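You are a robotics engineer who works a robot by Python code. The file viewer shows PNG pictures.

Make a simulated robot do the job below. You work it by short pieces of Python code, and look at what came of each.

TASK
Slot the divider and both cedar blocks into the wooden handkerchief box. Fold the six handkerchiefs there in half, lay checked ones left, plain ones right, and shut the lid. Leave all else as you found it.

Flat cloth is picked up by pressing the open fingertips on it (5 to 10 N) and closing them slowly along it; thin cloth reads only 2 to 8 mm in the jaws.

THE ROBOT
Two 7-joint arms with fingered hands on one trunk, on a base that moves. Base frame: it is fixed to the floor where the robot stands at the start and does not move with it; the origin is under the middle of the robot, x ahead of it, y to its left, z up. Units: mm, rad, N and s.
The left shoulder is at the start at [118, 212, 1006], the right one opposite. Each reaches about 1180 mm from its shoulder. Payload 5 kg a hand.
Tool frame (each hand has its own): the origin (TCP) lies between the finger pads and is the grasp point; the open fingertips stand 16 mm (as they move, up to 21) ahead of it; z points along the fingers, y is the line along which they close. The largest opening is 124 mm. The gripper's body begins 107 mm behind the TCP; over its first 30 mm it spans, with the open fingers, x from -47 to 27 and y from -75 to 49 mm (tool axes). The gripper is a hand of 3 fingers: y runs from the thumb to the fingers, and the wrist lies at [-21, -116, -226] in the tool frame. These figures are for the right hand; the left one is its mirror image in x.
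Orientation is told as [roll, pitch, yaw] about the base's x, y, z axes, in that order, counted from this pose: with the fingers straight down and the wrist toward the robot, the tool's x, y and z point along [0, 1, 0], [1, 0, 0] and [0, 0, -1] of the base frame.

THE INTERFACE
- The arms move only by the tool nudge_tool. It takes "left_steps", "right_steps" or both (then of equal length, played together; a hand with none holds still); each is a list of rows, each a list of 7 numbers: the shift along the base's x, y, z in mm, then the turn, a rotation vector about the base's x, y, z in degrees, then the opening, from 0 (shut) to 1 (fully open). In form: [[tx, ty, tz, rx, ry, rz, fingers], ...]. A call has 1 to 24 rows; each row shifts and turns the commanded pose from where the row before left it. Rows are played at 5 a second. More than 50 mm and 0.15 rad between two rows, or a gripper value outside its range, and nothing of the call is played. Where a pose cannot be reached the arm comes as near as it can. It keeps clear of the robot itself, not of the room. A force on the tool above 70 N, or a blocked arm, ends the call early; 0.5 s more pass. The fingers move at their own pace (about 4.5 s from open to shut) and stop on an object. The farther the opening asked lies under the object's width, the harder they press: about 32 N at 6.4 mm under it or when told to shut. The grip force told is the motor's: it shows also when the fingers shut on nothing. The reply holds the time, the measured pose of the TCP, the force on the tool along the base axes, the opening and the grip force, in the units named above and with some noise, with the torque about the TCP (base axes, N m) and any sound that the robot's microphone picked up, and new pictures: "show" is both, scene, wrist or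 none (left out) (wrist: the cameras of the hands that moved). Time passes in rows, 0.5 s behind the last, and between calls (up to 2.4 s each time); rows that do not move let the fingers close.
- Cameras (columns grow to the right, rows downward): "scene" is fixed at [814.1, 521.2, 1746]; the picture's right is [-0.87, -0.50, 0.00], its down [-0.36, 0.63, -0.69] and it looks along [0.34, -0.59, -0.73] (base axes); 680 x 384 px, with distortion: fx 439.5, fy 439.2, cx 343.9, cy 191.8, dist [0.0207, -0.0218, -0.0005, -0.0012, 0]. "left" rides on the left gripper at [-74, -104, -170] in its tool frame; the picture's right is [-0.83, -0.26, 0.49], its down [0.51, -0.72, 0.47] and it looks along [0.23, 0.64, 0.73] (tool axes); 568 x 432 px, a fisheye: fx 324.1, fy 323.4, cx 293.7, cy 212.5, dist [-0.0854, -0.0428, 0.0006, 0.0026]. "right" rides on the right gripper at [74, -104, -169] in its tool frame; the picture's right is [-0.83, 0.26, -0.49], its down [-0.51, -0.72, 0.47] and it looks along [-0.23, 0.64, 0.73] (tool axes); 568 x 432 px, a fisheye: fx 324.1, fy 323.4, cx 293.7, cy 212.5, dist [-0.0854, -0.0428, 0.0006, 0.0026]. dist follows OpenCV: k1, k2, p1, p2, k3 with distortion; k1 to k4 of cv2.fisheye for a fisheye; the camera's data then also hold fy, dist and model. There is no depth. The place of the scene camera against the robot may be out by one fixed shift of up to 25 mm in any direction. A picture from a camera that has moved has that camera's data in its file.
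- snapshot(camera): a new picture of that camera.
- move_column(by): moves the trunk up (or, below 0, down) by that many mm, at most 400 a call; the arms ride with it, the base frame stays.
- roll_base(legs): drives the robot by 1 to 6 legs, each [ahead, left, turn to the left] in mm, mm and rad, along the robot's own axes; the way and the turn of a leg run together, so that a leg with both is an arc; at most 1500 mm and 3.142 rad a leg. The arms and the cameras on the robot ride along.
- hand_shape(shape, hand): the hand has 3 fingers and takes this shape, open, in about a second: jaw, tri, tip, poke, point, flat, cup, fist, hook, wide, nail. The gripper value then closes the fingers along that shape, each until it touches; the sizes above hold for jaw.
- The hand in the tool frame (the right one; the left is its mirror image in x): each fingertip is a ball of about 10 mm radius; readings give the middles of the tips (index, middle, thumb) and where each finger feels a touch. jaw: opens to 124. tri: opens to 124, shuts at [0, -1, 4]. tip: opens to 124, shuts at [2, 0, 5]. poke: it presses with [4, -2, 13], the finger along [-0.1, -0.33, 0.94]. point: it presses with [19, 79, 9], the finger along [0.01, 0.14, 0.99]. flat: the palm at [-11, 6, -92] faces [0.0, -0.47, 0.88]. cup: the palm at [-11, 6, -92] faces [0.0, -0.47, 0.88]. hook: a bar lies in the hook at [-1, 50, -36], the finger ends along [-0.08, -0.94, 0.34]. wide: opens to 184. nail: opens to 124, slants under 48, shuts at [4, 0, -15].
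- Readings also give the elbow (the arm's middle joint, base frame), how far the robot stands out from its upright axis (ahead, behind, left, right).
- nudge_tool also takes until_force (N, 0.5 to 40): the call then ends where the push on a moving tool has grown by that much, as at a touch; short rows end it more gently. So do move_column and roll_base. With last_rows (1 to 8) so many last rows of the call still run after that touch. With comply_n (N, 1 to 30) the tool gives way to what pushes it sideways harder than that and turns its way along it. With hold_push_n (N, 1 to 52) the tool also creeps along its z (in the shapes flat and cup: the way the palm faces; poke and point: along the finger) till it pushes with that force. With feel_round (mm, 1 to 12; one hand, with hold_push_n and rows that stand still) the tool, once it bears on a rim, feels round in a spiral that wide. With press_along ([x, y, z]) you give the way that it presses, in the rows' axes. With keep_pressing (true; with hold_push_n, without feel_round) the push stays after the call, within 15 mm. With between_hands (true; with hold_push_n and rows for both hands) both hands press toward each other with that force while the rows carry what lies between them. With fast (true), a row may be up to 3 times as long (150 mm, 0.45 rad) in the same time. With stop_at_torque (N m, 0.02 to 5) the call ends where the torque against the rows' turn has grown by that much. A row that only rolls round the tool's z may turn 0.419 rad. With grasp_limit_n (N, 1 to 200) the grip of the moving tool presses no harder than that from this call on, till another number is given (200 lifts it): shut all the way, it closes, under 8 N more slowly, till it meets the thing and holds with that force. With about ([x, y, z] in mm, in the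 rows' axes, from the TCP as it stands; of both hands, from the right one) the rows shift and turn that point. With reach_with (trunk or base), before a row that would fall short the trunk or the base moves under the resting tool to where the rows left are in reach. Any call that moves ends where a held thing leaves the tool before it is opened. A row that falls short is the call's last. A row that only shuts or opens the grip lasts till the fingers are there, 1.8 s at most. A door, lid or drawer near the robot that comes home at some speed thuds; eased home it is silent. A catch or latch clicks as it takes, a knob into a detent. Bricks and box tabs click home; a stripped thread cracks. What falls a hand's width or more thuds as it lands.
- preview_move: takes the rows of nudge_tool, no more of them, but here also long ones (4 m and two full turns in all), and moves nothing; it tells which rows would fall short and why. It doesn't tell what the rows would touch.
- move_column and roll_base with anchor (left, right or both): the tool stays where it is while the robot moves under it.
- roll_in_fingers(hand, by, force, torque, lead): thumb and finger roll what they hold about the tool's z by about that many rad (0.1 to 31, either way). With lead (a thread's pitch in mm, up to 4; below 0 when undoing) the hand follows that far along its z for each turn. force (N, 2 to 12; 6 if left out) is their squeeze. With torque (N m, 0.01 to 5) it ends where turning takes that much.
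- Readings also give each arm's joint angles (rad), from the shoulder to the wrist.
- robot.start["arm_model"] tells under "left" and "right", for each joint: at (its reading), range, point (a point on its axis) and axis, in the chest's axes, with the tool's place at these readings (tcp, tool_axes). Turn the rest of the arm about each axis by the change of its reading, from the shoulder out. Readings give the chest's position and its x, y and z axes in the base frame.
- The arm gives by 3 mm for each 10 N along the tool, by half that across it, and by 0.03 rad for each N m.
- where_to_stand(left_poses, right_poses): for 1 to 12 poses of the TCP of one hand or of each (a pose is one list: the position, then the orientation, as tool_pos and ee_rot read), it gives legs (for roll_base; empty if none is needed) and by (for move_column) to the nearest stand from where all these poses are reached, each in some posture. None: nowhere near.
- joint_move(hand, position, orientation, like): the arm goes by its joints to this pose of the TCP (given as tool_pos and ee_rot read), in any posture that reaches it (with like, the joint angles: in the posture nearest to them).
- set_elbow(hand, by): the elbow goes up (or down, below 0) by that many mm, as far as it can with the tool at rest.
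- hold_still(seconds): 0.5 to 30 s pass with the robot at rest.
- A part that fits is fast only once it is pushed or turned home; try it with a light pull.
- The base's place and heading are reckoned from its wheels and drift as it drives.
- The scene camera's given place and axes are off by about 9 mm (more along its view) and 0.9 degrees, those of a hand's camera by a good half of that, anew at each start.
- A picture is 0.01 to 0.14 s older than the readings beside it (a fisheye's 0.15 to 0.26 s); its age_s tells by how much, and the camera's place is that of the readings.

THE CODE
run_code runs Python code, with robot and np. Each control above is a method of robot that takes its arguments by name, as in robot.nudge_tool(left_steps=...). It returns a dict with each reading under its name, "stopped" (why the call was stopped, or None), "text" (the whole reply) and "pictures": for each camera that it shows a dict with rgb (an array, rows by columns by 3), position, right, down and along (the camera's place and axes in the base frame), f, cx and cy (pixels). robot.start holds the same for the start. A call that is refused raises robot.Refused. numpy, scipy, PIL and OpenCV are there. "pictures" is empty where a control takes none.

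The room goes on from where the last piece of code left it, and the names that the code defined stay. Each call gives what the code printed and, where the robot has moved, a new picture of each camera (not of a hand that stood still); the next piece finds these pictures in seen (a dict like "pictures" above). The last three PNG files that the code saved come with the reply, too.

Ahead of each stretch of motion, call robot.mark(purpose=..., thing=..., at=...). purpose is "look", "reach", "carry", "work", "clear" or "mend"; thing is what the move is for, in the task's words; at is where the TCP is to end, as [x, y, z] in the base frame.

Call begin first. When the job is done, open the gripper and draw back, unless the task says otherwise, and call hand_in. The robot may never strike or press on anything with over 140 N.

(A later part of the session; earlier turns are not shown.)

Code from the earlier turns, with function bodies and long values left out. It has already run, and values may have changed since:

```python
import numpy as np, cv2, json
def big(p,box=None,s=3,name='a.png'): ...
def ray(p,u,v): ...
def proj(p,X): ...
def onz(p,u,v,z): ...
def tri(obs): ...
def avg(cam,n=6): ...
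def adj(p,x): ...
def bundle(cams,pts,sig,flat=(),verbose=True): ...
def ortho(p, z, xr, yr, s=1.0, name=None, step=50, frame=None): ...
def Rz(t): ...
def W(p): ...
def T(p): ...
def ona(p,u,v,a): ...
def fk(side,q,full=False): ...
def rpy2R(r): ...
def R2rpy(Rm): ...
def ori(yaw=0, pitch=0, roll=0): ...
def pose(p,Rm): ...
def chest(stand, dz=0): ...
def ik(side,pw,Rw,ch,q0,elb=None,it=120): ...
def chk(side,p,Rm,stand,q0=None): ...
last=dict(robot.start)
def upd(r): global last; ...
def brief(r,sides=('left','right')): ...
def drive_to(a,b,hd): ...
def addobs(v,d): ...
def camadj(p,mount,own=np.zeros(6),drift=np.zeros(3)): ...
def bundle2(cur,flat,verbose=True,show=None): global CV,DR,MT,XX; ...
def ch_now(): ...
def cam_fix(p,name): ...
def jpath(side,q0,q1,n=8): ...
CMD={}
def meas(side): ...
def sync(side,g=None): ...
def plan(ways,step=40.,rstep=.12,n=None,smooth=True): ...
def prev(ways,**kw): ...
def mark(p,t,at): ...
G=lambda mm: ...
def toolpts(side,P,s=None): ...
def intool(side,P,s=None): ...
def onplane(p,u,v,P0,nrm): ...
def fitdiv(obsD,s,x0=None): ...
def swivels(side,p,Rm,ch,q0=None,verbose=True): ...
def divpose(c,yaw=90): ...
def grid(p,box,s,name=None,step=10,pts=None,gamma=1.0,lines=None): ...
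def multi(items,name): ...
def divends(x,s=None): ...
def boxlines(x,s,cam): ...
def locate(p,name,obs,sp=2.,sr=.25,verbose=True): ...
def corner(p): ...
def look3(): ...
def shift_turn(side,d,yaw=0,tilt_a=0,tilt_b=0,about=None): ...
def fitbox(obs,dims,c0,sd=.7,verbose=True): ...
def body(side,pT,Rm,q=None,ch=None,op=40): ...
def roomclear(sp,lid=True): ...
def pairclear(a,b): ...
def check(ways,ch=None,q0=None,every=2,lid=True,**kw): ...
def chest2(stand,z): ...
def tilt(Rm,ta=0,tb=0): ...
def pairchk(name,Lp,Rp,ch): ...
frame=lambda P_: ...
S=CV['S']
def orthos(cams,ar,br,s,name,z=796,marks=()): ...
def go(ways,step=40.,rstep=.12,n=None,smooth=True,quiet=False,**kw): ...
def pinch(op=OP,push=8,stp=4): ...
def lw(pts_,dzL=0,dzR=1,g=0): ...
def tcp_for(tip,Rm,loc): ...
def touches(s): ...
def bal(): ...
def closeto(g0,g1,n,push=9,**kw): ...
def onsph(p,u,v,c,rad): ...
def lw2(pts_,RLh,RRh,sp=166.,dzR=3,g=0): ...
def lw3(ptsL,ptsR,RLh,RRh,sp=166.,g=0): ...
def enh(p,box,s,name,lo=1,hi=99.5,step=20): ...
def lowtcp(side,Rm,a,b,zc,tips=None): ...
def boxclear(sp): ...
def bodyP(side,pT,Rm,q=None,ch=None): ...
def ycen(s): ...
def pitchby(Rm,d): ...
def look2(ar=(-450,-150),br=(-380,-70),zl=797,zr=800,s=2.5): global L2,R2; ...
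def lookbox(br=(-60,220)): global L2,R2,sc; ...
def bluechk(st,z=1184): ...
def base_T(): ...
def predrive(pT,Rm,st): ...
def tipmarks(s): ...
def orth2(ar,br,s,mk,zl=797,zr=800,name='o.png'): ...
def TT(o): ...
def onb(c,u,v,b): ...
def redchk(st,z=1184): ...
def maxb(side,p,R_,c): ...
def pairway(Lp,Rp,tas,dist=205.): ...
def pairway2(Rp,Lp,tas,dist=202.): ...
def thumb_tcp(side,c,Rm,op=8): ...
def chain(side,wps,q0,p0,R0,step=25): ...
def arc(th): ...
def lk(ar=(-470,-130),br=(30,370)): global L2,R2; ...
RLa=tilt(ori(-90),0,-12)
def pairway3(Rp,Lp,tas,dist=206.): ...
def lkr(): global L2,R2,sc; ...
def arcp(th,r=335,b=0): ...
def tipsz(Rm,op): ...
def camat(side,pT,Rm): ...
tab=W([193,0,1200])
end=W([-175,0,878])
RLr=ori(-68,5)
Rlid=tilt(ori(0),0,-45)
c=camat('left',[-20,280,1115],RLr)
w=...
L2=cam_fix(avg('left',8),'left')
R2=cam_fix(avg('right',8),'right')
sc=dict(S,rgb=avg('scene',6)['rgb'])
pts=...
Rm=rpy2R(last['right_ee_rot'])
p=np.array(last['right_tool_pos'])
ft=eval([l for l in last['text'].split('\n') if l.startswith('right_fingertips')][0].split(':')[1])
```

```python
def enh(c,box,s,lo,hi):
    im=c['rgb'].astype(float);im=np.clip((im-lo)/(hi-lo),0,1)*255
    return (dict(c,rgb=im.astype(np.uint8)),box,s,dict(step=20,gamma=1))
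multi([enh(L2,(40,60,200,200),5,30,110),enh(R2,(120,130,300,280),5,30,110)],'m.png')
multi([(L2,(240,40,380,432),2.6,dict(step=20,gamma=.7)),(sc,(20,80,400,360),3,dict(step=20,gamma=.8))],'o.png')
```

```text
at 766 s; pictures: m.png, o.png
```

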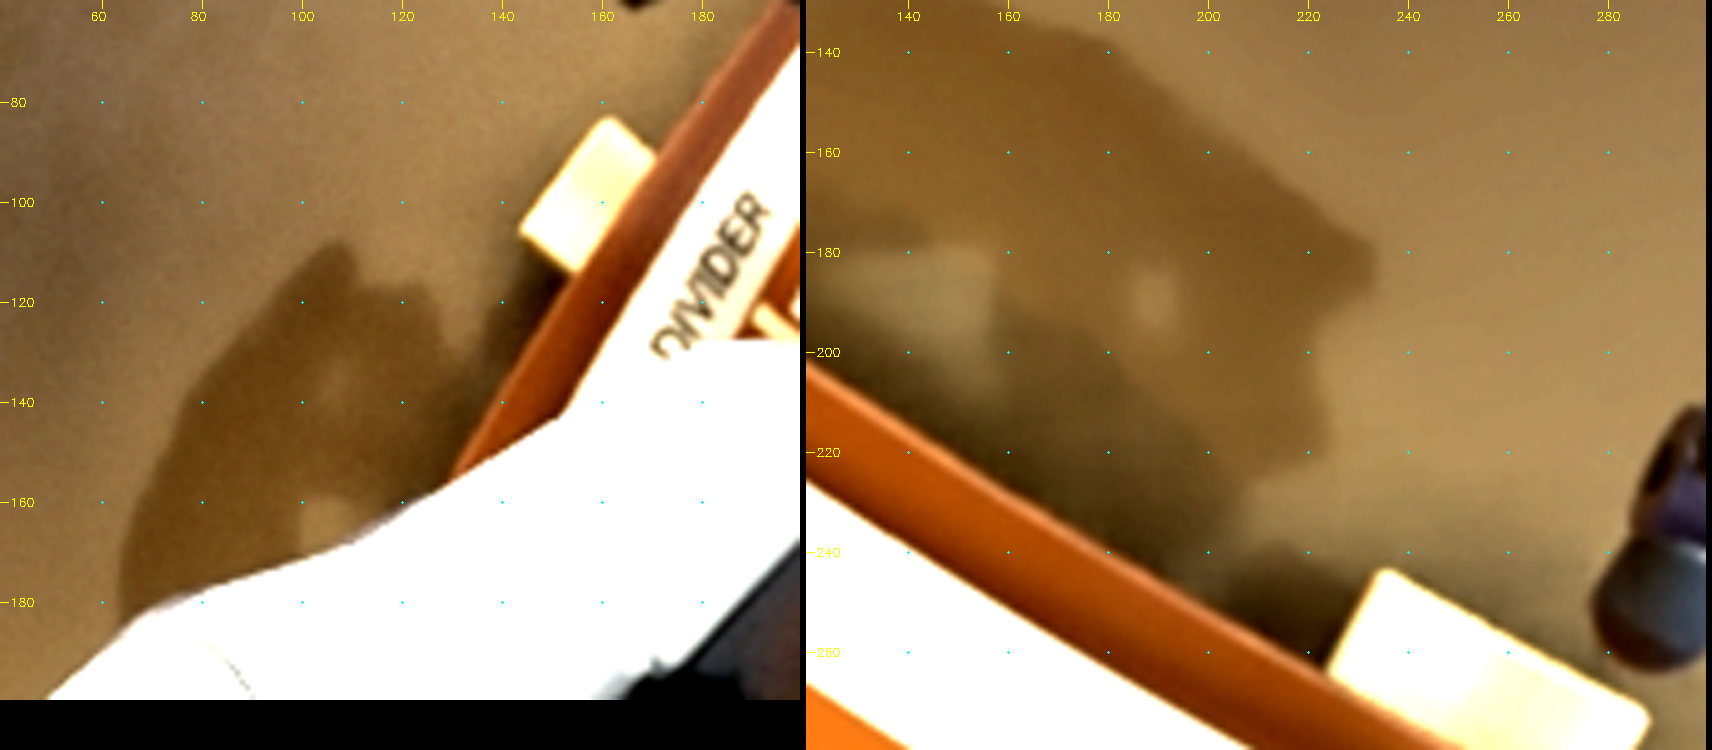

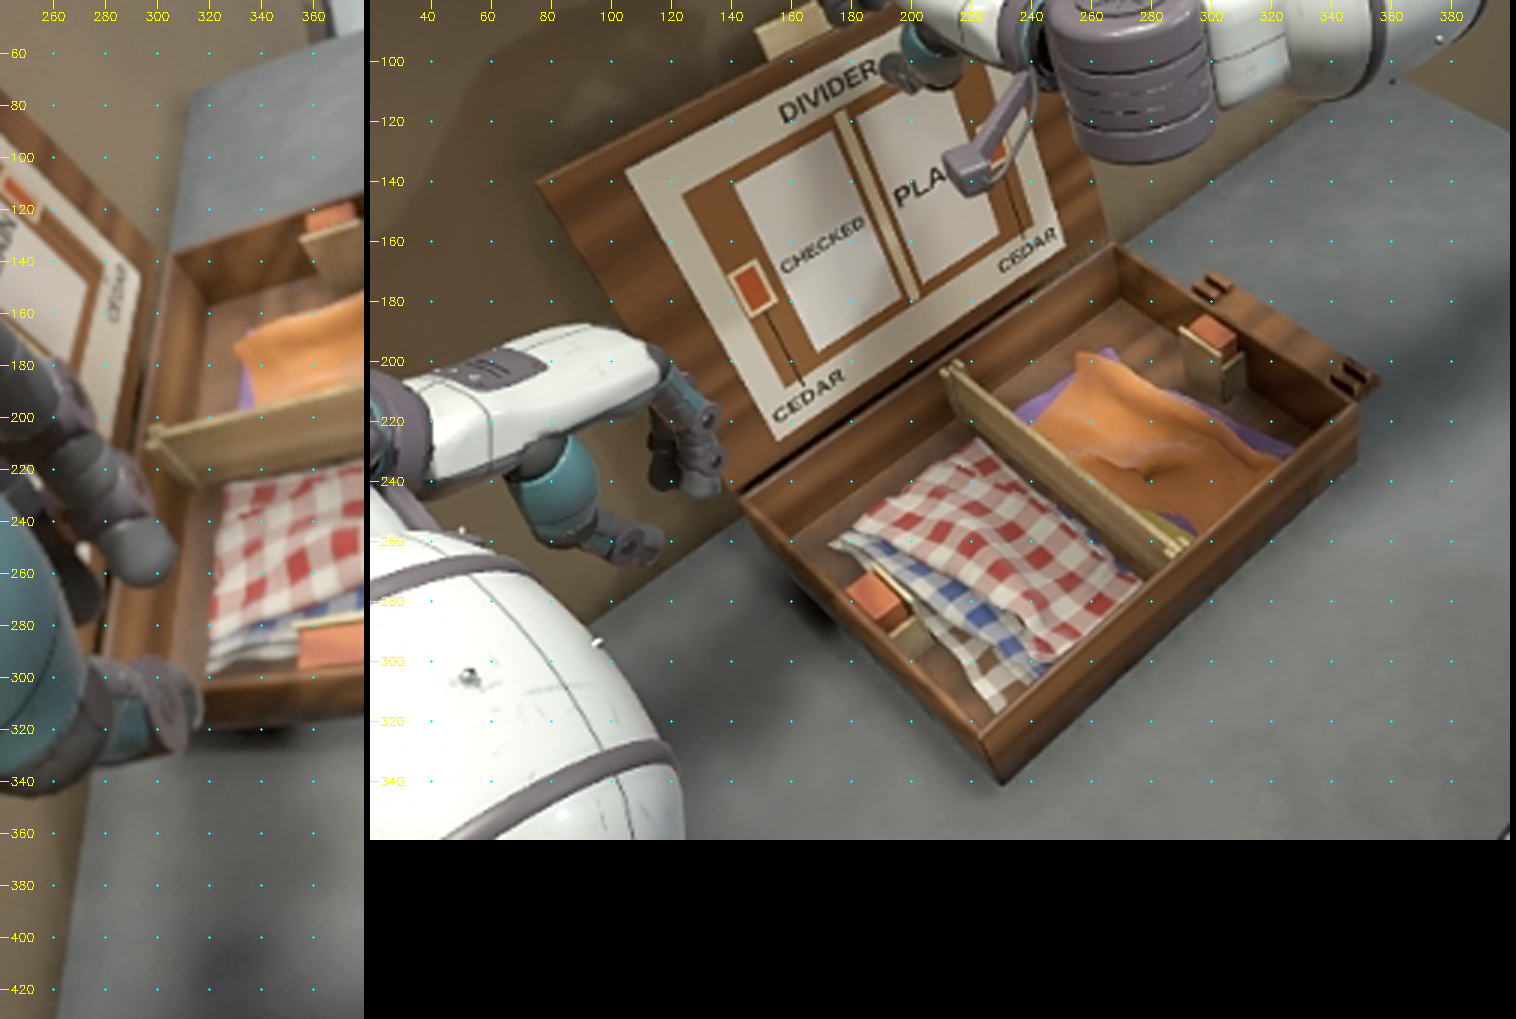

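```python
print('shadow knuckle',TT([(L2,107.5,108),(R2,234,182)]))
print('shadow tip',TT([(L2,124.5,117),(R2,223,220)]))
print('shadow hole',TT([(L2,106,135),(R2,190,188)]))
for c,u,v in((L2,274,350),(L2,262,428),(L2,306,130),(L2,312,80),(sc,100,282),(sc,125,266),(sc,280,157),(sc,330,120)): print(T(onz(c,u,v,795)).round())
# label corners for the lid's plane
for nm,o in {'labelTR':[(L2,207.5,60.5),(sc,225.5,73)],'labelBR':[(L2,293.5,145),(sc,251,161)],'labelTL':[(R2,109,221),(sc,104.5,136.5)],'labelBL':[(R2,72,391),(sc,156,226.5)],'hingeR':[(L2,305,138),(sc,267,161)],'frontR':[(L2,432,101),(sc,349,215)],'frontL':[(L2,473,281),(sc,224,323)]}.items(): print(nm,TT(o))
```

```text
shadow knuckle (array([ 232.,   63., 1250.]), [0.9, 0.9])
shadow tip (array([ 231.,   53., 1214.]), [2.1, 2.1])
shadow hole (array([ 232.,   99., 1223.]), [0.9, 0.9])
[215. 260. 795.]
[217. 424. 795.]
[ 214. -332.  795.]
[ 219. -617.  795.]
[214. 316. 795.]
[209. 252. 795.]
[ 201. -275.  795.]
[ 203. -511.  795.]
labelTR (array([ 191., -149., 1161.]), [1.3, 1.3])
labelBR (array([ 164., -145.,  897.]), [1.7, 1.7])
labelTL (array([ 191.,  154., 1162.]), [1.7, 1.7])
labelBL (array([159., 151., 893.]), [7.0, 7.0])
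hingeR (array([ 155., -191.,  870.]), [2.5, 2.5])
frontR (array([-147., -196.,  859.]), [0.9, 0.9])
frontL (array([-141.,  203.,  868.]), [1.3, 1.3])
at 766 s; pictures: none, as the robot has not moved
```

```python
print('distal joint',TT([(L2,159,48),(R2,290,222)]),'mid joint',TT([(L2,153,31),(R2,313,187)]),'tip',TT([(L2,169,53),(R2,290,251)]),'thumb joint',TT([(L2,209,43),(R2,278,314)]))
H=np.array([158.,871.])
def lidp(th,r,n,b=3.):
    t=np.radians(th);q=H+r*np.array([-np.sin(t),np.cos(t)])+n*np.array([np.cos(t),np.sin(t)]);return np.array([q[0],b,q[1]])
def lidpose(th):
    p=np.interp(th,[-6,45,90],[45,45,52]);yaw=np.interp(th,[-6,5,60,90],[0,0,24,27]);op=np.interp(th,[-6,0,20,90],[40,40,20,20])
    Rm=tilt(ori(yaw),0,-p)
    pf=tcp_for(lidp(th,328,21.5),Rm,[-3,op/2+9.5,6.5]);pt=tcp_for(lidp(th,327,-5),Rm,[0,-op/2-11.5,6])
    k=np.clip((th-15)/30,0,1);P=pf*(1-k)+pt*k
    return P,Rm,op
def inlid(X,th):
    t=np.radians(th);v=np.array([X[0],X[2]])-H;return np.round([v@[-np.sin(t),np.cos(t)],v@[np.cos(t),np.sin(t)],X[1]])
for th in(-6,0,10,20,30,45,60,75,90):
    P,Rm,op=lidpose(th)
    print(th,P.round(),op,'idx',inlid(T(W(P)+Rm@[9,op/2+9.5,6.5]),th),'mid',inlid(T(W(P)+Rm@[-16,op/2+9.5,6.5]),th),'thumb',inlid(T(W(P)+Rm@[0,-op/2-11.5,6]),th))
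P0,R0_,_=lidpose(-6)
wl={'right':[(P0+[-2,0,30],R0_,G(40)),(P0,R0_,None)]+[(lidpose(t)[0],lidpose(t)[1],G(lidpose(t)[2])) for t in range(0,91,10)]}
check(wl,step=30,every=3,lid=False);r=prev(wl,step=30)
```

```text
distal joint (array([ 125.,   19., 1257.]), [0.7, 0.7]) mid joint (array([ 112.,   22., 1285.]), [0.2, 0.2]) tip (array([ 128.,    7., 1239.]), [1.3, 1.3]) thumb joint (array([  69.,   11., 1215.]), [1.9, 1.9])
-6 [ 188.    6. 1179.] 40.0 idx [328.  21.  15.] mid [328.  21. -10.] thumb [281. -17.   6.]
0 [ 154.    6. 1183.] 40.0 idx [328.  21.  15.] mid [328.  22. -10.] thumb [285. -22.   6.]
10 [ 100.    5. 1185.] 30.0 idx [328.  21.  15.] mid [328.  22. -10.] thumb [299. -21.   4.]
20 [  48.    4. 1180.] 20.0 idx [330.  22.  15.] mid [331.  25. -10.] thumb [314. -14.   2.]
30 [  -3.    5. 1164.] 20.0 idx [332.  26.  17.] mid [333.  30.  -7.] thumb [322. -12.   1.]
45 [ -66.    9. 1117.] 20.0 idx [327.  31.  24.] mid [327.  39.   0.] thumb [327.  -5.   3.]
60 [-119.   12. 1049.] 20.0 idx [319.  28.  28.] mid [317.  38.   5.] thumb [327.  -5.   3.]
75 [-151.   12.  969.] 20.0 idx [312.  25.  29.] mid [308.  34.   6.] thumb [327.  -5.   3.]
90 [-162.   13.  885.] 20.0 idx [307.  20.  30.] mid [300.  29.   7.] thumb [327.  -5.   3.]
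0 (145, 2, 11) l e0 elb[-466, 390, 1177] {'left': (33, 14)} | r e0 elb[-210, -446, 1269] {'back': (32, 0)}
3 (121, 2, 11) l e0 elb[-466, 390, 1177] {'left': (33, 14)} | r e0 elb[-207, -430, 1246] {'back': (-14, 0)}
6 (125, 2, 11) l e0 elb[-466, 390, 1177] {'left': (33, 14)} | r e0 elb[-206, -442, 1245] {'back': (20, 0)}
9 (171, 2, 11) l e0 elb[-466, 390, 1177] {'left': (33, 14)} | r e0 elb[-207, -467, 1258] {}
12 (193, 1, 1) l e0 elb[-466, 390, 1177] {'left': (33, 14)} | r e0 elb[-208, -480, 1264] {}
15 (186, 1, 1) l e0 elb[-466, 390, 1177] {'left': (33, 14)} | r e0 elb[-206, -476, 1255] {}
18 (169, 19, 10) l e0 elb[-466, 390, 1177] {'left': (33, 14)} | r e0 elb[-203, -460, 1234] {}
21 (173, 19, 10) l e0 elb[-466, 390, 1177] {'left': (33, 14)} | r e0 elb[-202, -431, 1192] {}
24 (221, 19, 10) l e0 elb[-466, 390, 1177] {'left': (33, 14)} | r e0 elb[-206, -407, 1145] {}
25 rows; every row is in reach
right fingertips at the last pose, as now bent (base frame): [[1188.0, 127.0, 894.0], [1192.0, 104.0, 903.0], [1160.0, 102.0, 865.0]]
at 766 s; pictures: scene
```

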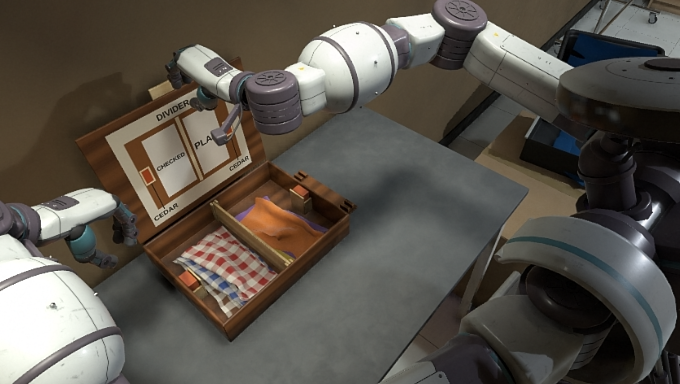

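```python
H=np.array([155.5,871.])
P0,R0_,_=lidpose(-6);P0=P0+[0,0,1]
mark('reach','lid tab',P0)
r=go({'right':[([160,4,1221],R0_,G(40)),(P0+[0,0,27],R0_,None)]},step=20)
def looklid(bl,br,sl=6,sr=6):
    global L2,R2,sc
    L2=cam_fix(avg('left',8),'left');R2=cam_fix(avg('right',8),'right');sc=dict(S,rgb=avg('scene',6)['rgb'])
    multi([(L2,bl,sl,dict(step=10,gamma=.7)),(R2,br,sr,dict(step=20,gamma=.7))],'m.png')
looklid((100,30,220,150),(200,190,360,350),7,5.3)
```

```text
t 767.8 stopped: None
  r T [ 184.9    7.7 1206.1] rpy [  0.2 -45.   -0.3] F [-1.  -0.7  0.7] open 39.4 grip 0.0 elb [-208. -428. 1250.] q [2.29, -0.12, -1.54, 1.26, 0.31, -1.32, 1.47]
   | right_touch: [-, [-16.1, 52.5, -0.4], -]
   | right joints allow a turn about the tool's z of: [0.873, -1.222]
at 768 s; pictures: scene, right, m.png
```

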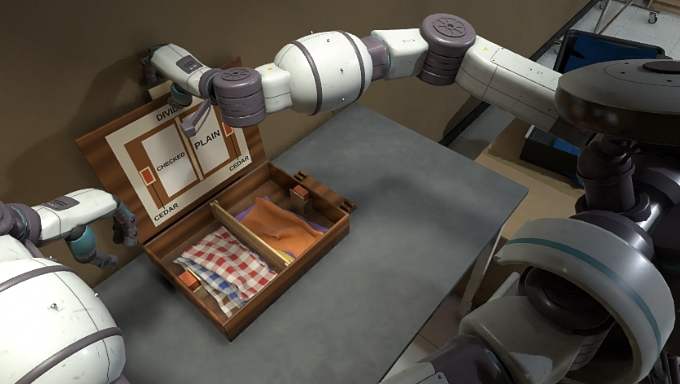

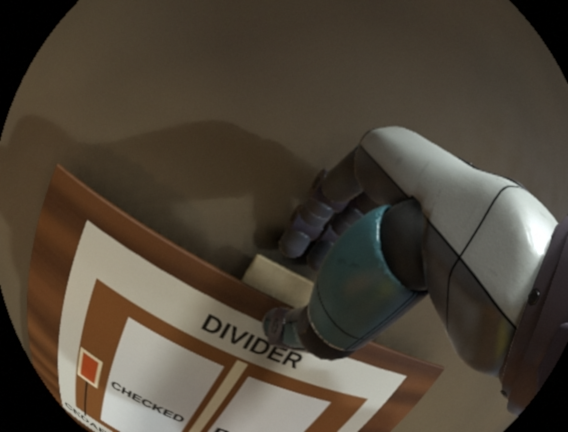

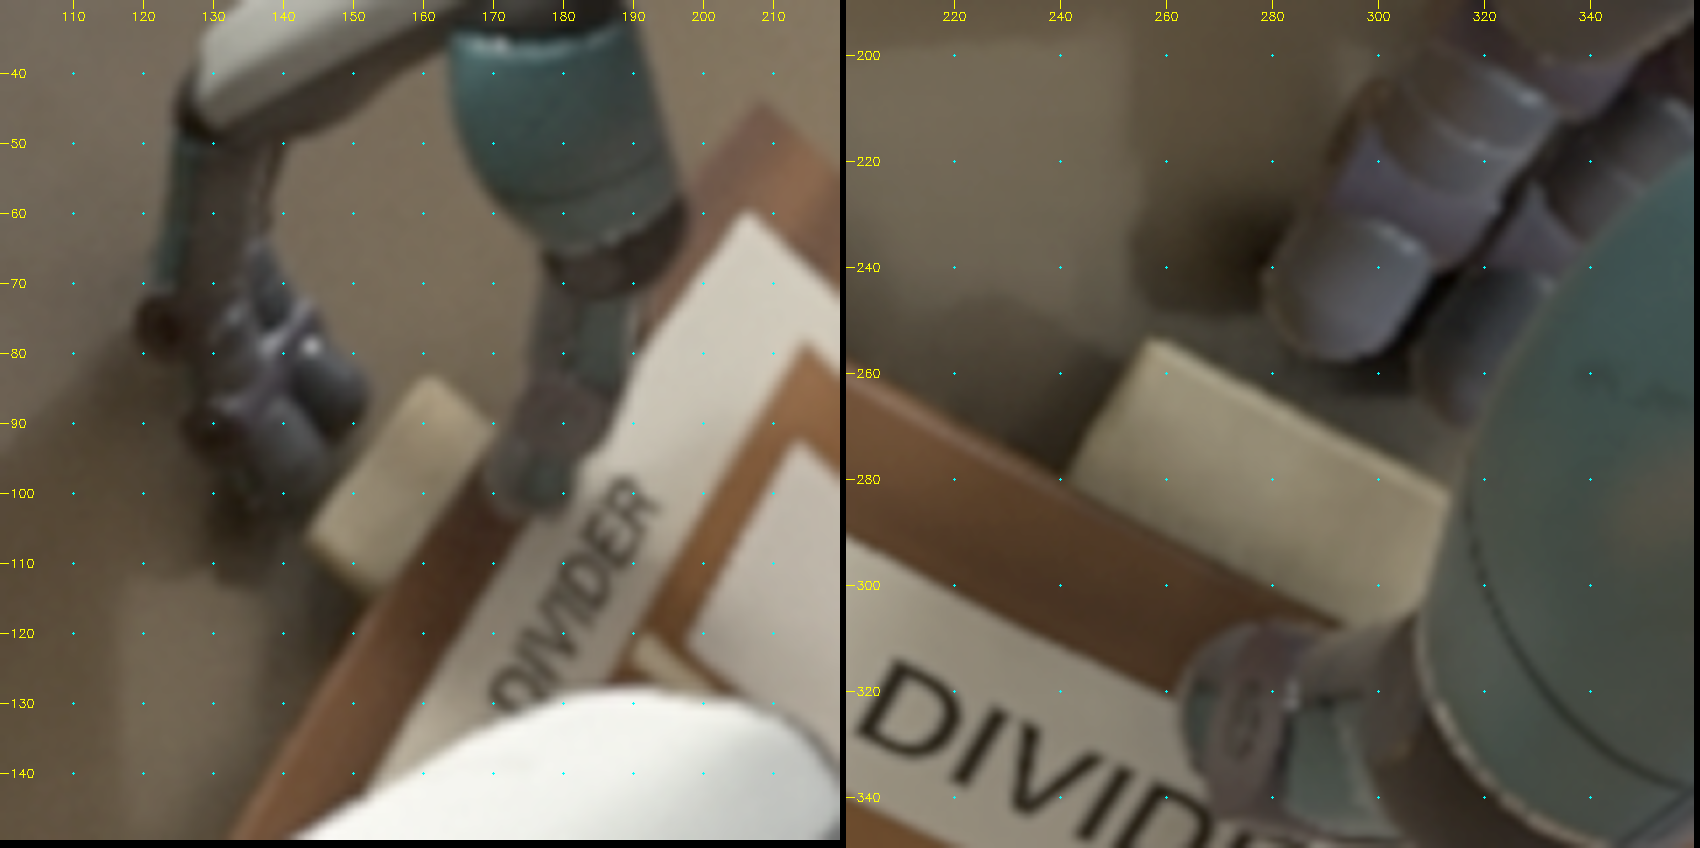

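```python
r=go({'right':[(P0+[-3.5,-1,22],None,None),(P0+[-4,-1,0],None,None)]},step=5,until_force=4)
bal()
looklid((100,30,220,150),(200,190,360,350),7,5.3)
```

```text
t 770.4 stopped: None
  r T [ 181.9    5.5 1178.8] rpy [  0.3 -44.9  -0.3] F [ 1.7 -0.8  1.2] open 38.9 grip 0.2 elb [-205. -434. 1236.] q [2.25, -0.11, -1.56, 1.3, 0.28, -1.32, 1.5]
   | right_touch: [[9.6, 30.4, -14.8], -, -]
   | right joints allow a turn about the tool's z of: [1.047, -1.222]
left F [-0.2 -0.1  0.3] load centre y nan [False, False, False] open 20.6  [[-9.0, 19.5, 3.7], [15.0, 20.2, 4.4], [-0.3, -21.4, 3.7]]
right F [-0.8  2.   0.3] load centre y nan [True, False, False] open 38.9  [[9.5, 28.8, 5.1], [-16.4, 30.3, 5.4], [0.1, -31.6, 4.4]]
at 770 s; pictures: scene, right, m.png
```

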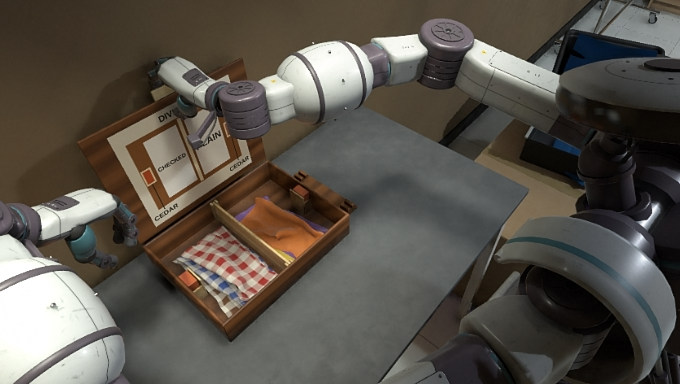

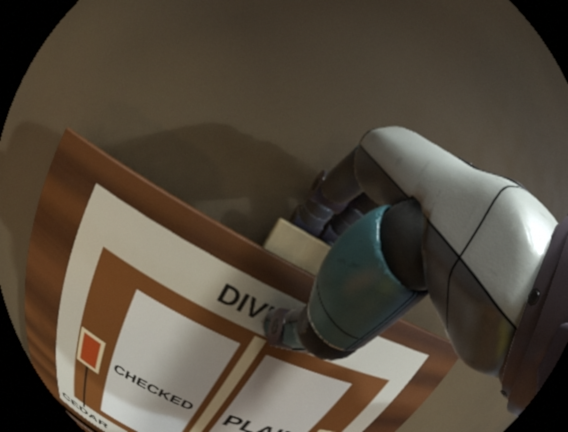

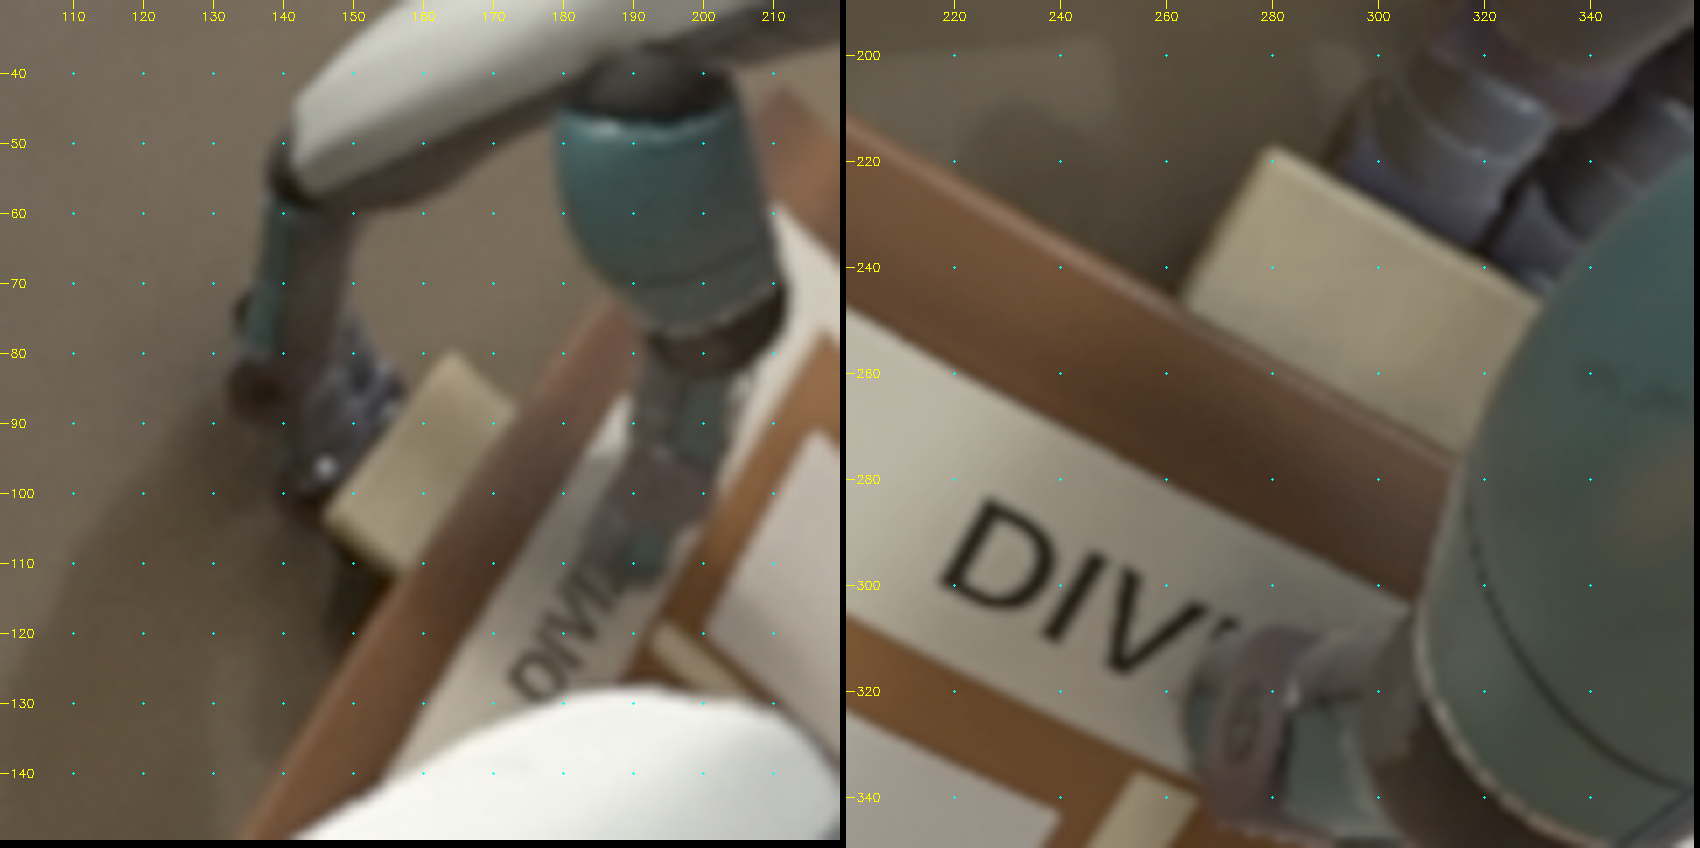

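```python
def lidpose(th,rt=330,nt=-5):
    p=np.interp(th,[-6,45,90],[45,45,52]);yaw=np.interp(th,[-6,5,60,90],[0,0,24,27]);op=np.interp(th,[-6,0,20,90],[40,40,23,23])
    Rm=tilt(ori(yaw),0,-p)
    pf=tcp_for(lidp(th,330,19),Rm,[-3,op/2+9.5,6.5]);pt=tcp_for(lidp(th,rt,nt,b=0),Rm,[0,-op/2-11.5,6])
    k=np.clip((th-15)/30,0,1);P=pf*(1-k)+pt*k
    return P,Rm,op
ths=[-3,2,8,15,22,30,38,46,54,60]
wl={'right':[(lidpose(t)[0],lidpose(t)[1],G(lidpose(t)[2])) for t in ths]}
mark('work','lid of the handkerchief box (shut it)',lidpose(90)[0])
r=go(wl,step=[8,12,13,15,16,17,17,17,17,14])
bal()
looklid((330,20,520,180),(180,170,380,390),4.6,4.2)
```

```text
t 777.3 stopped: None
  r T [-123.2    9.7 1050.1] rpy [-23.4 -42.1  32.9] F [ 0.1 -1.4 -0.1] open 21.8 grip 0.1 elb [-200. -468. 1185.] q [2.15, -0.04, -1.69, 2.07, 0.14, -1.74, 1.41]
   | right_touch: [-, -, [-4.0, -13.9, 2.1]]
   | right joints allow a turn about the tool's z of: [0.349, -4.189]
left F [-0.  -0.4  0.5] load centre y nan [False, False, False] open 20.6  [[-9.0, 19.5, 3.7], [15.0, 20.2, 4.4], [-0.3, -21.4, 3.7]]
right F [-1.3 -0.6  0.1] load centre y nan [False, False, True] open 21.8  [[8.2, 21.2, 4.7], [-14.8, 21.0, 5.0], [-0.2, -22.0, 4.5]]
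at 777 s; pictures: scene, right, m.png
```

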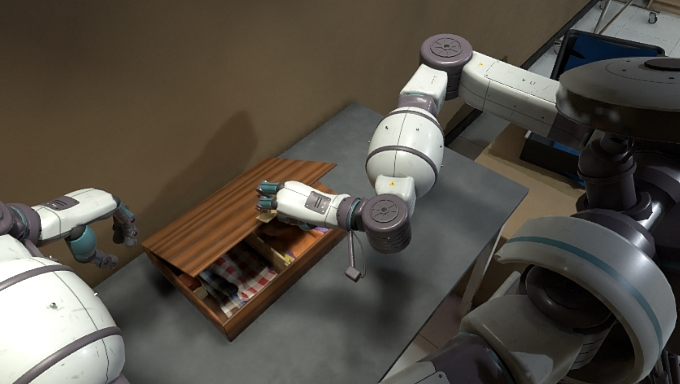

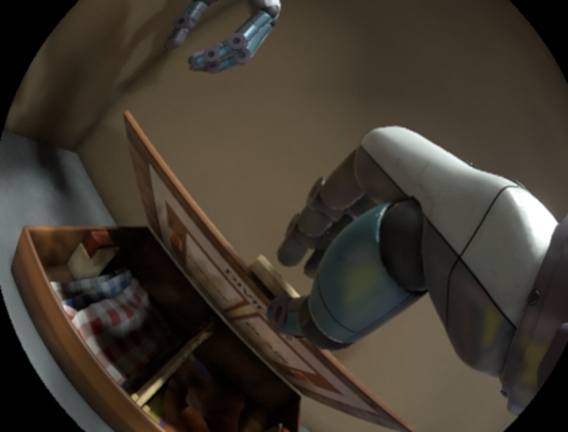

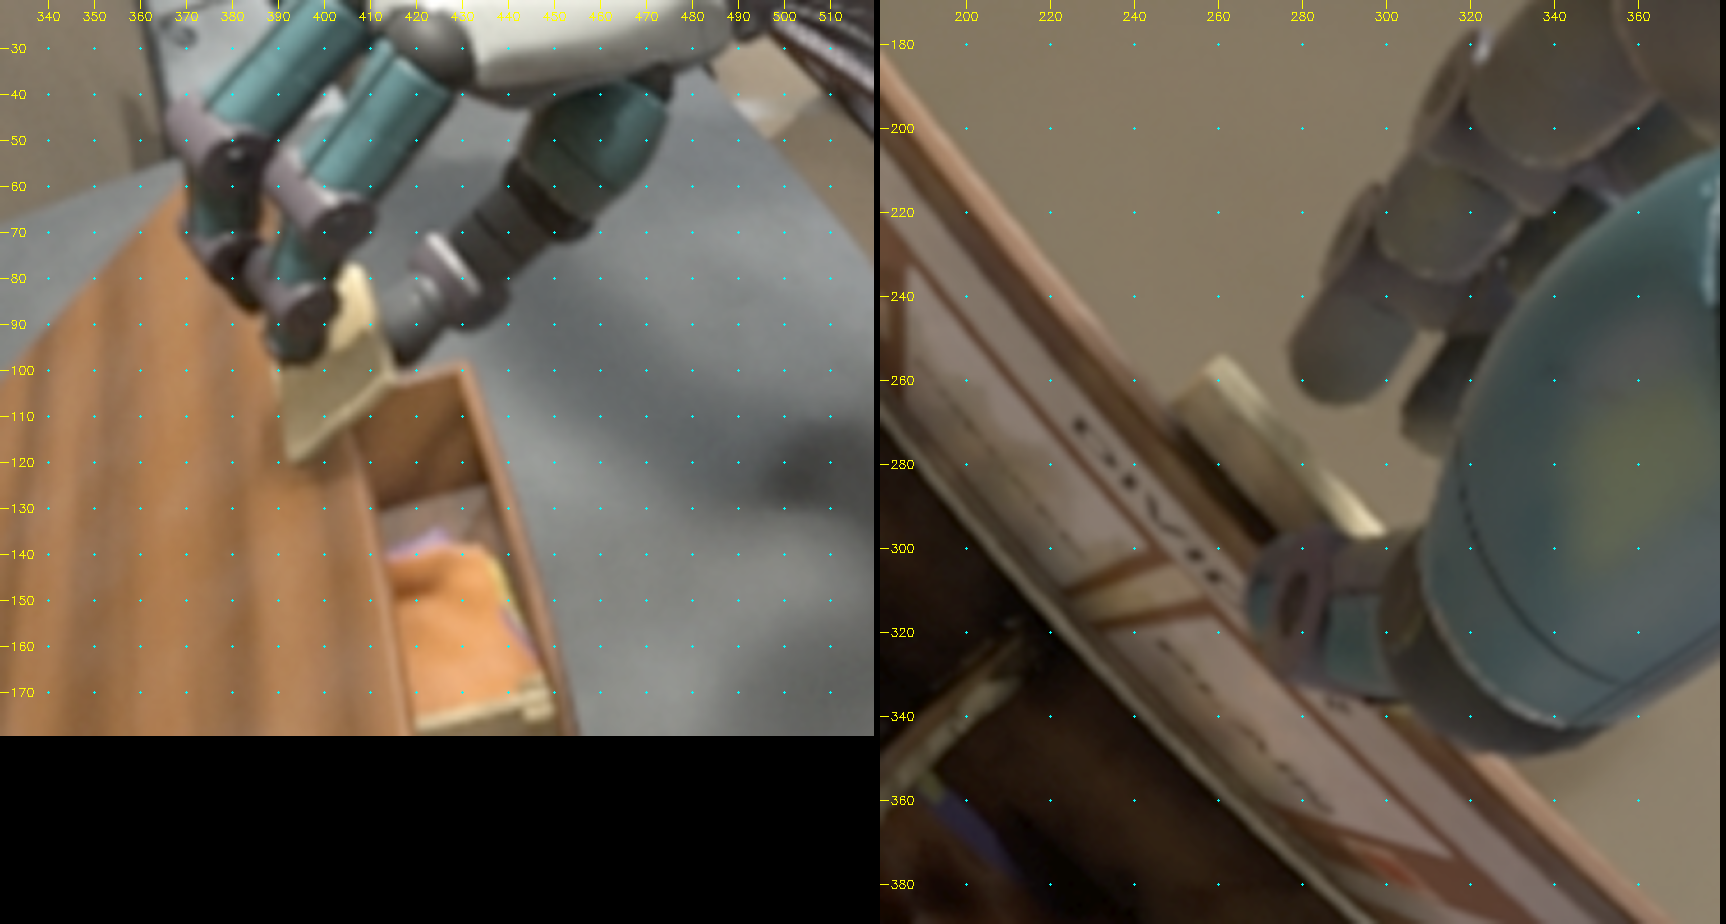

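```python
Rm=rpy2R(last['right_ee_rot']);p=np.array(last['right_tool_pos'])
c=T(p+Rm@[-4,-13.9,2.1]);th_=T(p+Rm@[-.2,-22,6.5]);print('contact',c,inlid(c,60),'thumb centre',th_,inlid(th_,60))
for nm,o in {'tabTL':[(L2,415,103),(R2,261,254.5)],'idx':[(L2,395,93),(R2,289,254)]}.items():
    X,e=TT(o);print(nm,X,e,inlid(X,60))
X=T(p+Rm@[8.2,21.2,6.7]);print('idx fk',X,inlid(X,60))
multi([(sc,(170,160,320,290),7,dict(step=10,gamma=.8))],'o.png')
```

```text
contact [-129.3    0.4 1040.5] [331.   4.   0.] thumb centre [-132.1    0.6 1031. ] [329.  -5.   1.]
tabTL [-120.   37. 1039.] [1.6, 1.6] [323.   8.  37.]
idx [-100.   24. 1052.] [0.8, 0.8] [312.  29.  24.]
idx fk [-107.4   25.8 1057.3] [321.  30.  26.]
at 777 s; pictures: o.png
```

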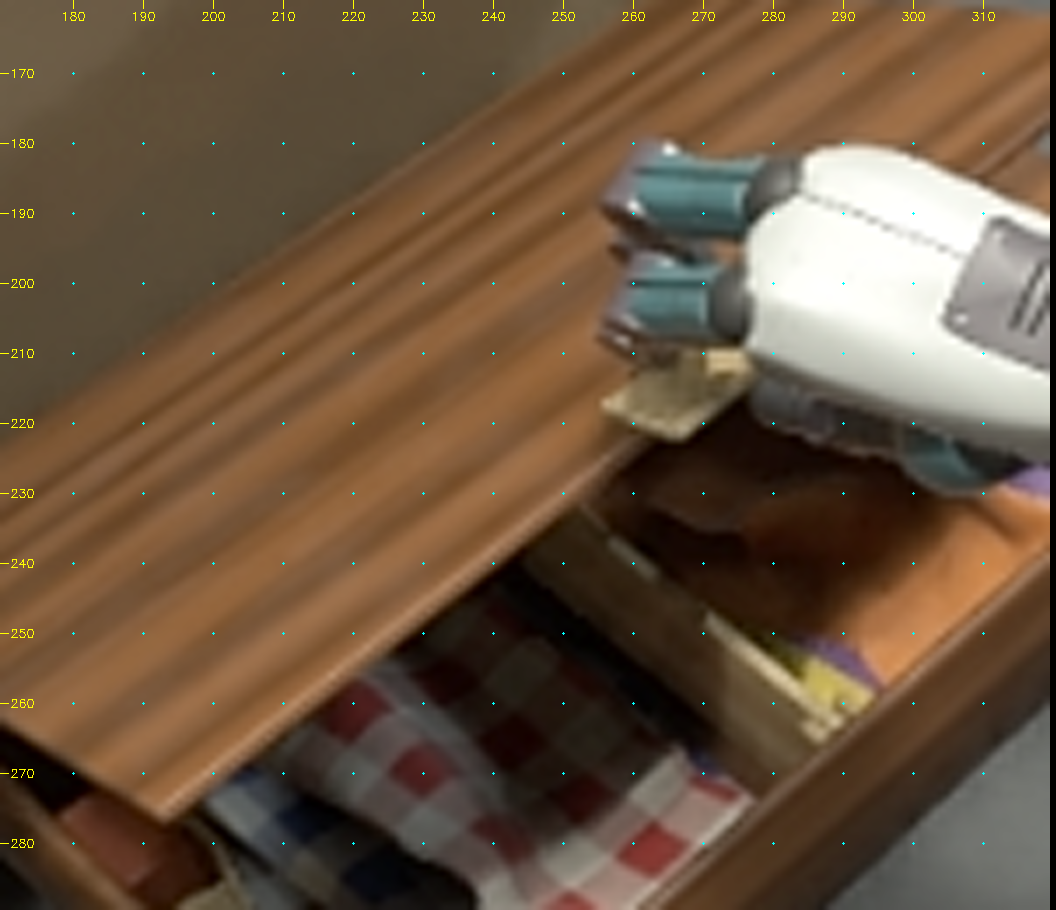

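```python
def lidpose2(th,rt,nt,op):
    p=np.interp(th,[-6,45,90],[45,45,52]);yaw=np.interp(th,[-6,5,60,90],[0,0,24,27]);Rm=tilt(ori(yaw),0,-p)
    return (tcp_for(lidp(th,rt,nt,b=0),Rm,[0,-op/2-11.5,6]),Rm,G(op))
wl={'right':[lidpose2(63,324,-6,23),lidpose2(68,321.5,-7,23),lidpose2(75,321.5,-7,29),lidpose2(82,321.5,-7,29),lidpose2(86,321.5,-7,29)]}
r=go(wl,step=[9,13,15,14,9]);bal()
def cont():
    l=[x for x in last['text'].split('\n') if x.startswith('right_touch')]
    if not l: return
    t=eval(l[0].split(':',1)[1].replace('-,','None,').replace(', -]',', None]'))
    Rm=rpy2R(last['right_ee_rot']);p=np.array(last['right_tool_pos'])
    print('contacts',[None if x is None else T(p+Rm@np.array(x)).round(1) for x in t],'thumb centre',T(p+Rm@[0,-last['right_opening']/2-11.5,6.5]))
cont()
looklid((400,80,540,240),(180,170,380,390),5.6,4.2)
```

```text
t 780.7 stopped: None
  r T [-155.5   11.8  907.5] rpy [-28.6 -44.2  38.2] F [ 0.  -1.3 -0.7] open 29.2 grip 0.0 elb [-227. -469. 1014.] q [1.8, -0.03, -1.82, 2.03, -0.3, -1.75, 1.29]
   | right_touch: [-, -, [-3.3, -21.8, -9.8]]
   | right joints allow a turn about the tool's z of: [1.571, -3.665]
left F [ 0.  -0.5  0.3] load centre y nan [False, False, False] open 20.6  [[-9.0, 19.5, 3.7], [15.0, 20.2, 4.4], [-0.3, -21.4, 3.7]]
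right F [-1.  -1.   0.5] load centre y nan [False, False, True] open 29.2  [[7.6, 24.0, 5.0], [-15.3, 24.1, 4.8], [-0.2, -24.6, 2.7]]
contacts [None, None, array([-174.5,   -0.8,  899.6])] thumb centre [-165.2    0.3  885.2]
at 781 s; pictures: scene, right, m.png
```

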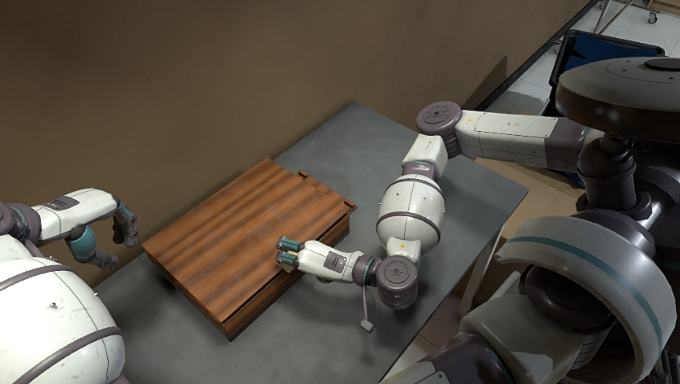

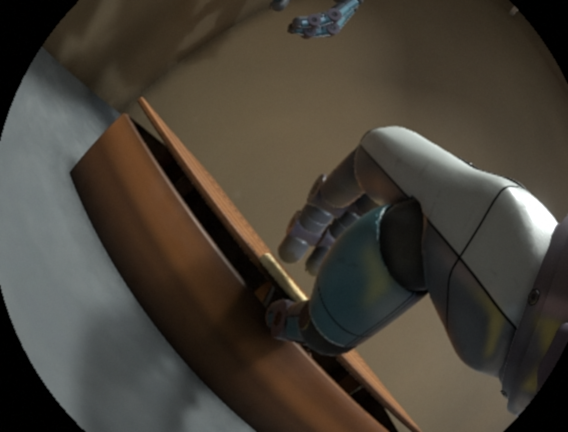

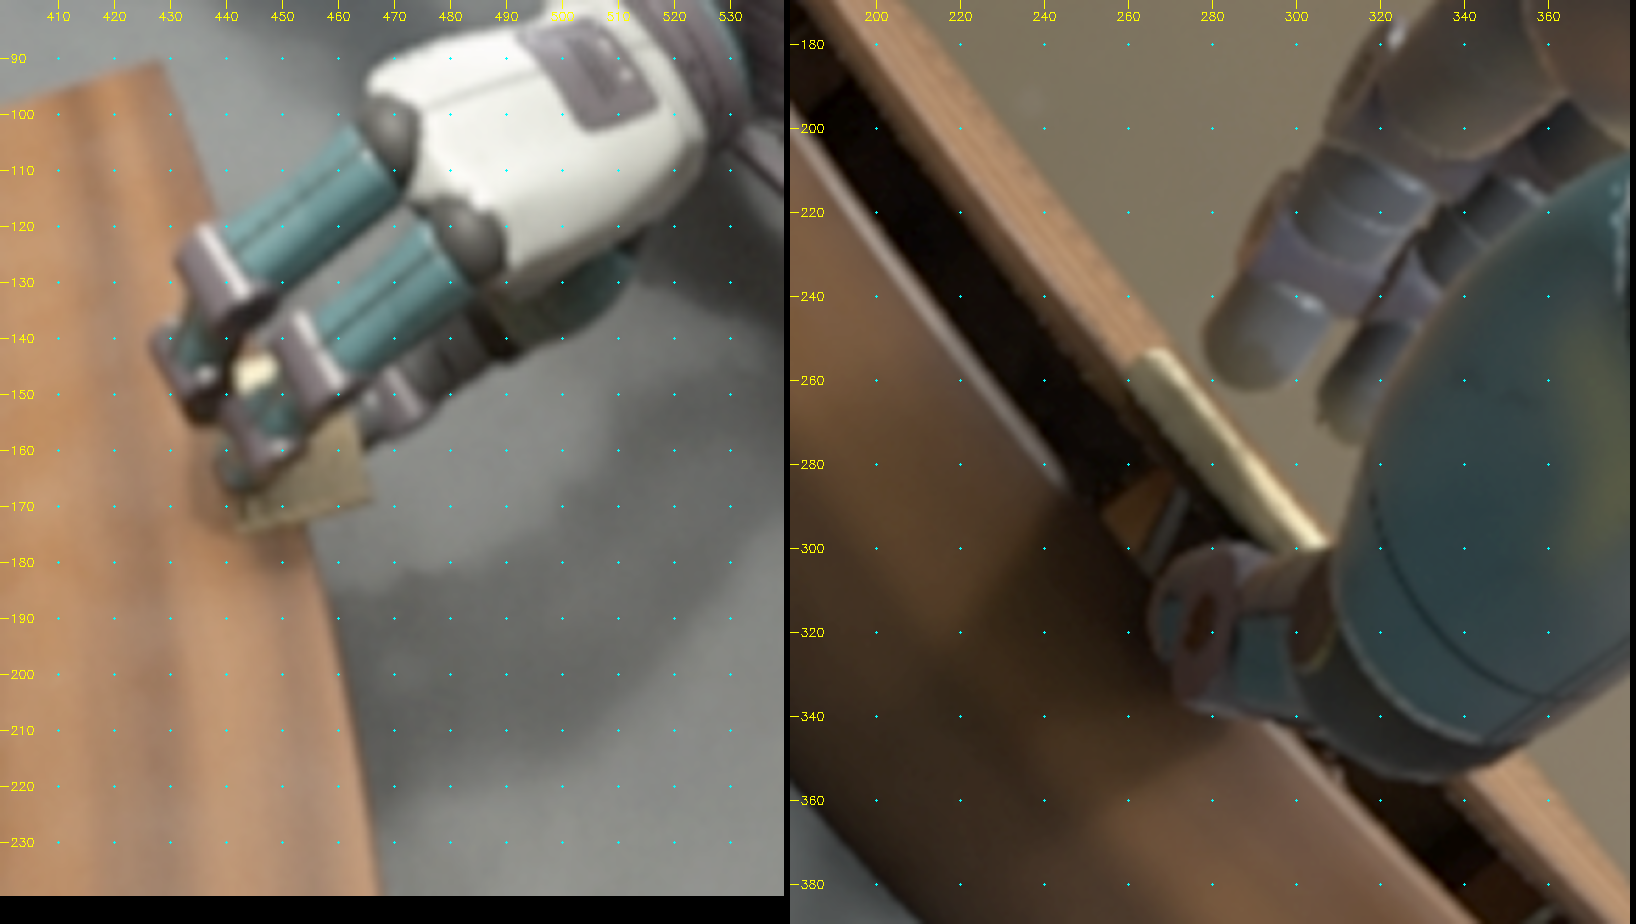

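```python
P=T(CMD['right'][0])
r=go({'right':[(P+[-2,0,-12],None,G(29)),(P+[-2.5,0,-21],None,G(29)),(P+[-2.5,0,-25],None,G(37))]},step=[4,2.3,2],until_force=5)
bal();cont()
looklid((400,80,540,240),(180,170,380,390),5.6,4.2)
```

```text
t 783.1 stopped: stopped in row 10 (right hand): the force on the tool changed by as much as was asked; the commanded pose now lies on the row's line, as far along as the tool got
  r T [-158.4   11.9  888.4] rpy [-29.3 -44.2  38.6] F [ 1.  -1.2  0.7] open 38.8 grip 0.0 elb [-231. -467. 1005.] q [1.78, -0.03, -1.84, 2.02, -0.33, -1.75, 1.3]
   | right joints allow a turn about the tool's z of: [1.571, -2.094]
   | stopped in row 10 (right hand): the force on the tool changed by as much as was asked; the commanded pose now lies on the row's line, as far along as the tool got
left F [-0.3 -0.2  0.6] load centre y nan [False, False, False] open 20.6  [[-9.0, 19.5, 3.7], [15.0, 20.2, 4.4], [-0.3, -21.4, 3.7]]
right F [-1.6  0.5  0.4] load centre y nan [False, False, False] open 38.8  [[7.9, 29.2, 5.1], [-15.0, 27.9, 4.9], [-0.1, -30.2, 2.6]]
at 783 s; pictures: scene, right, m.png
```

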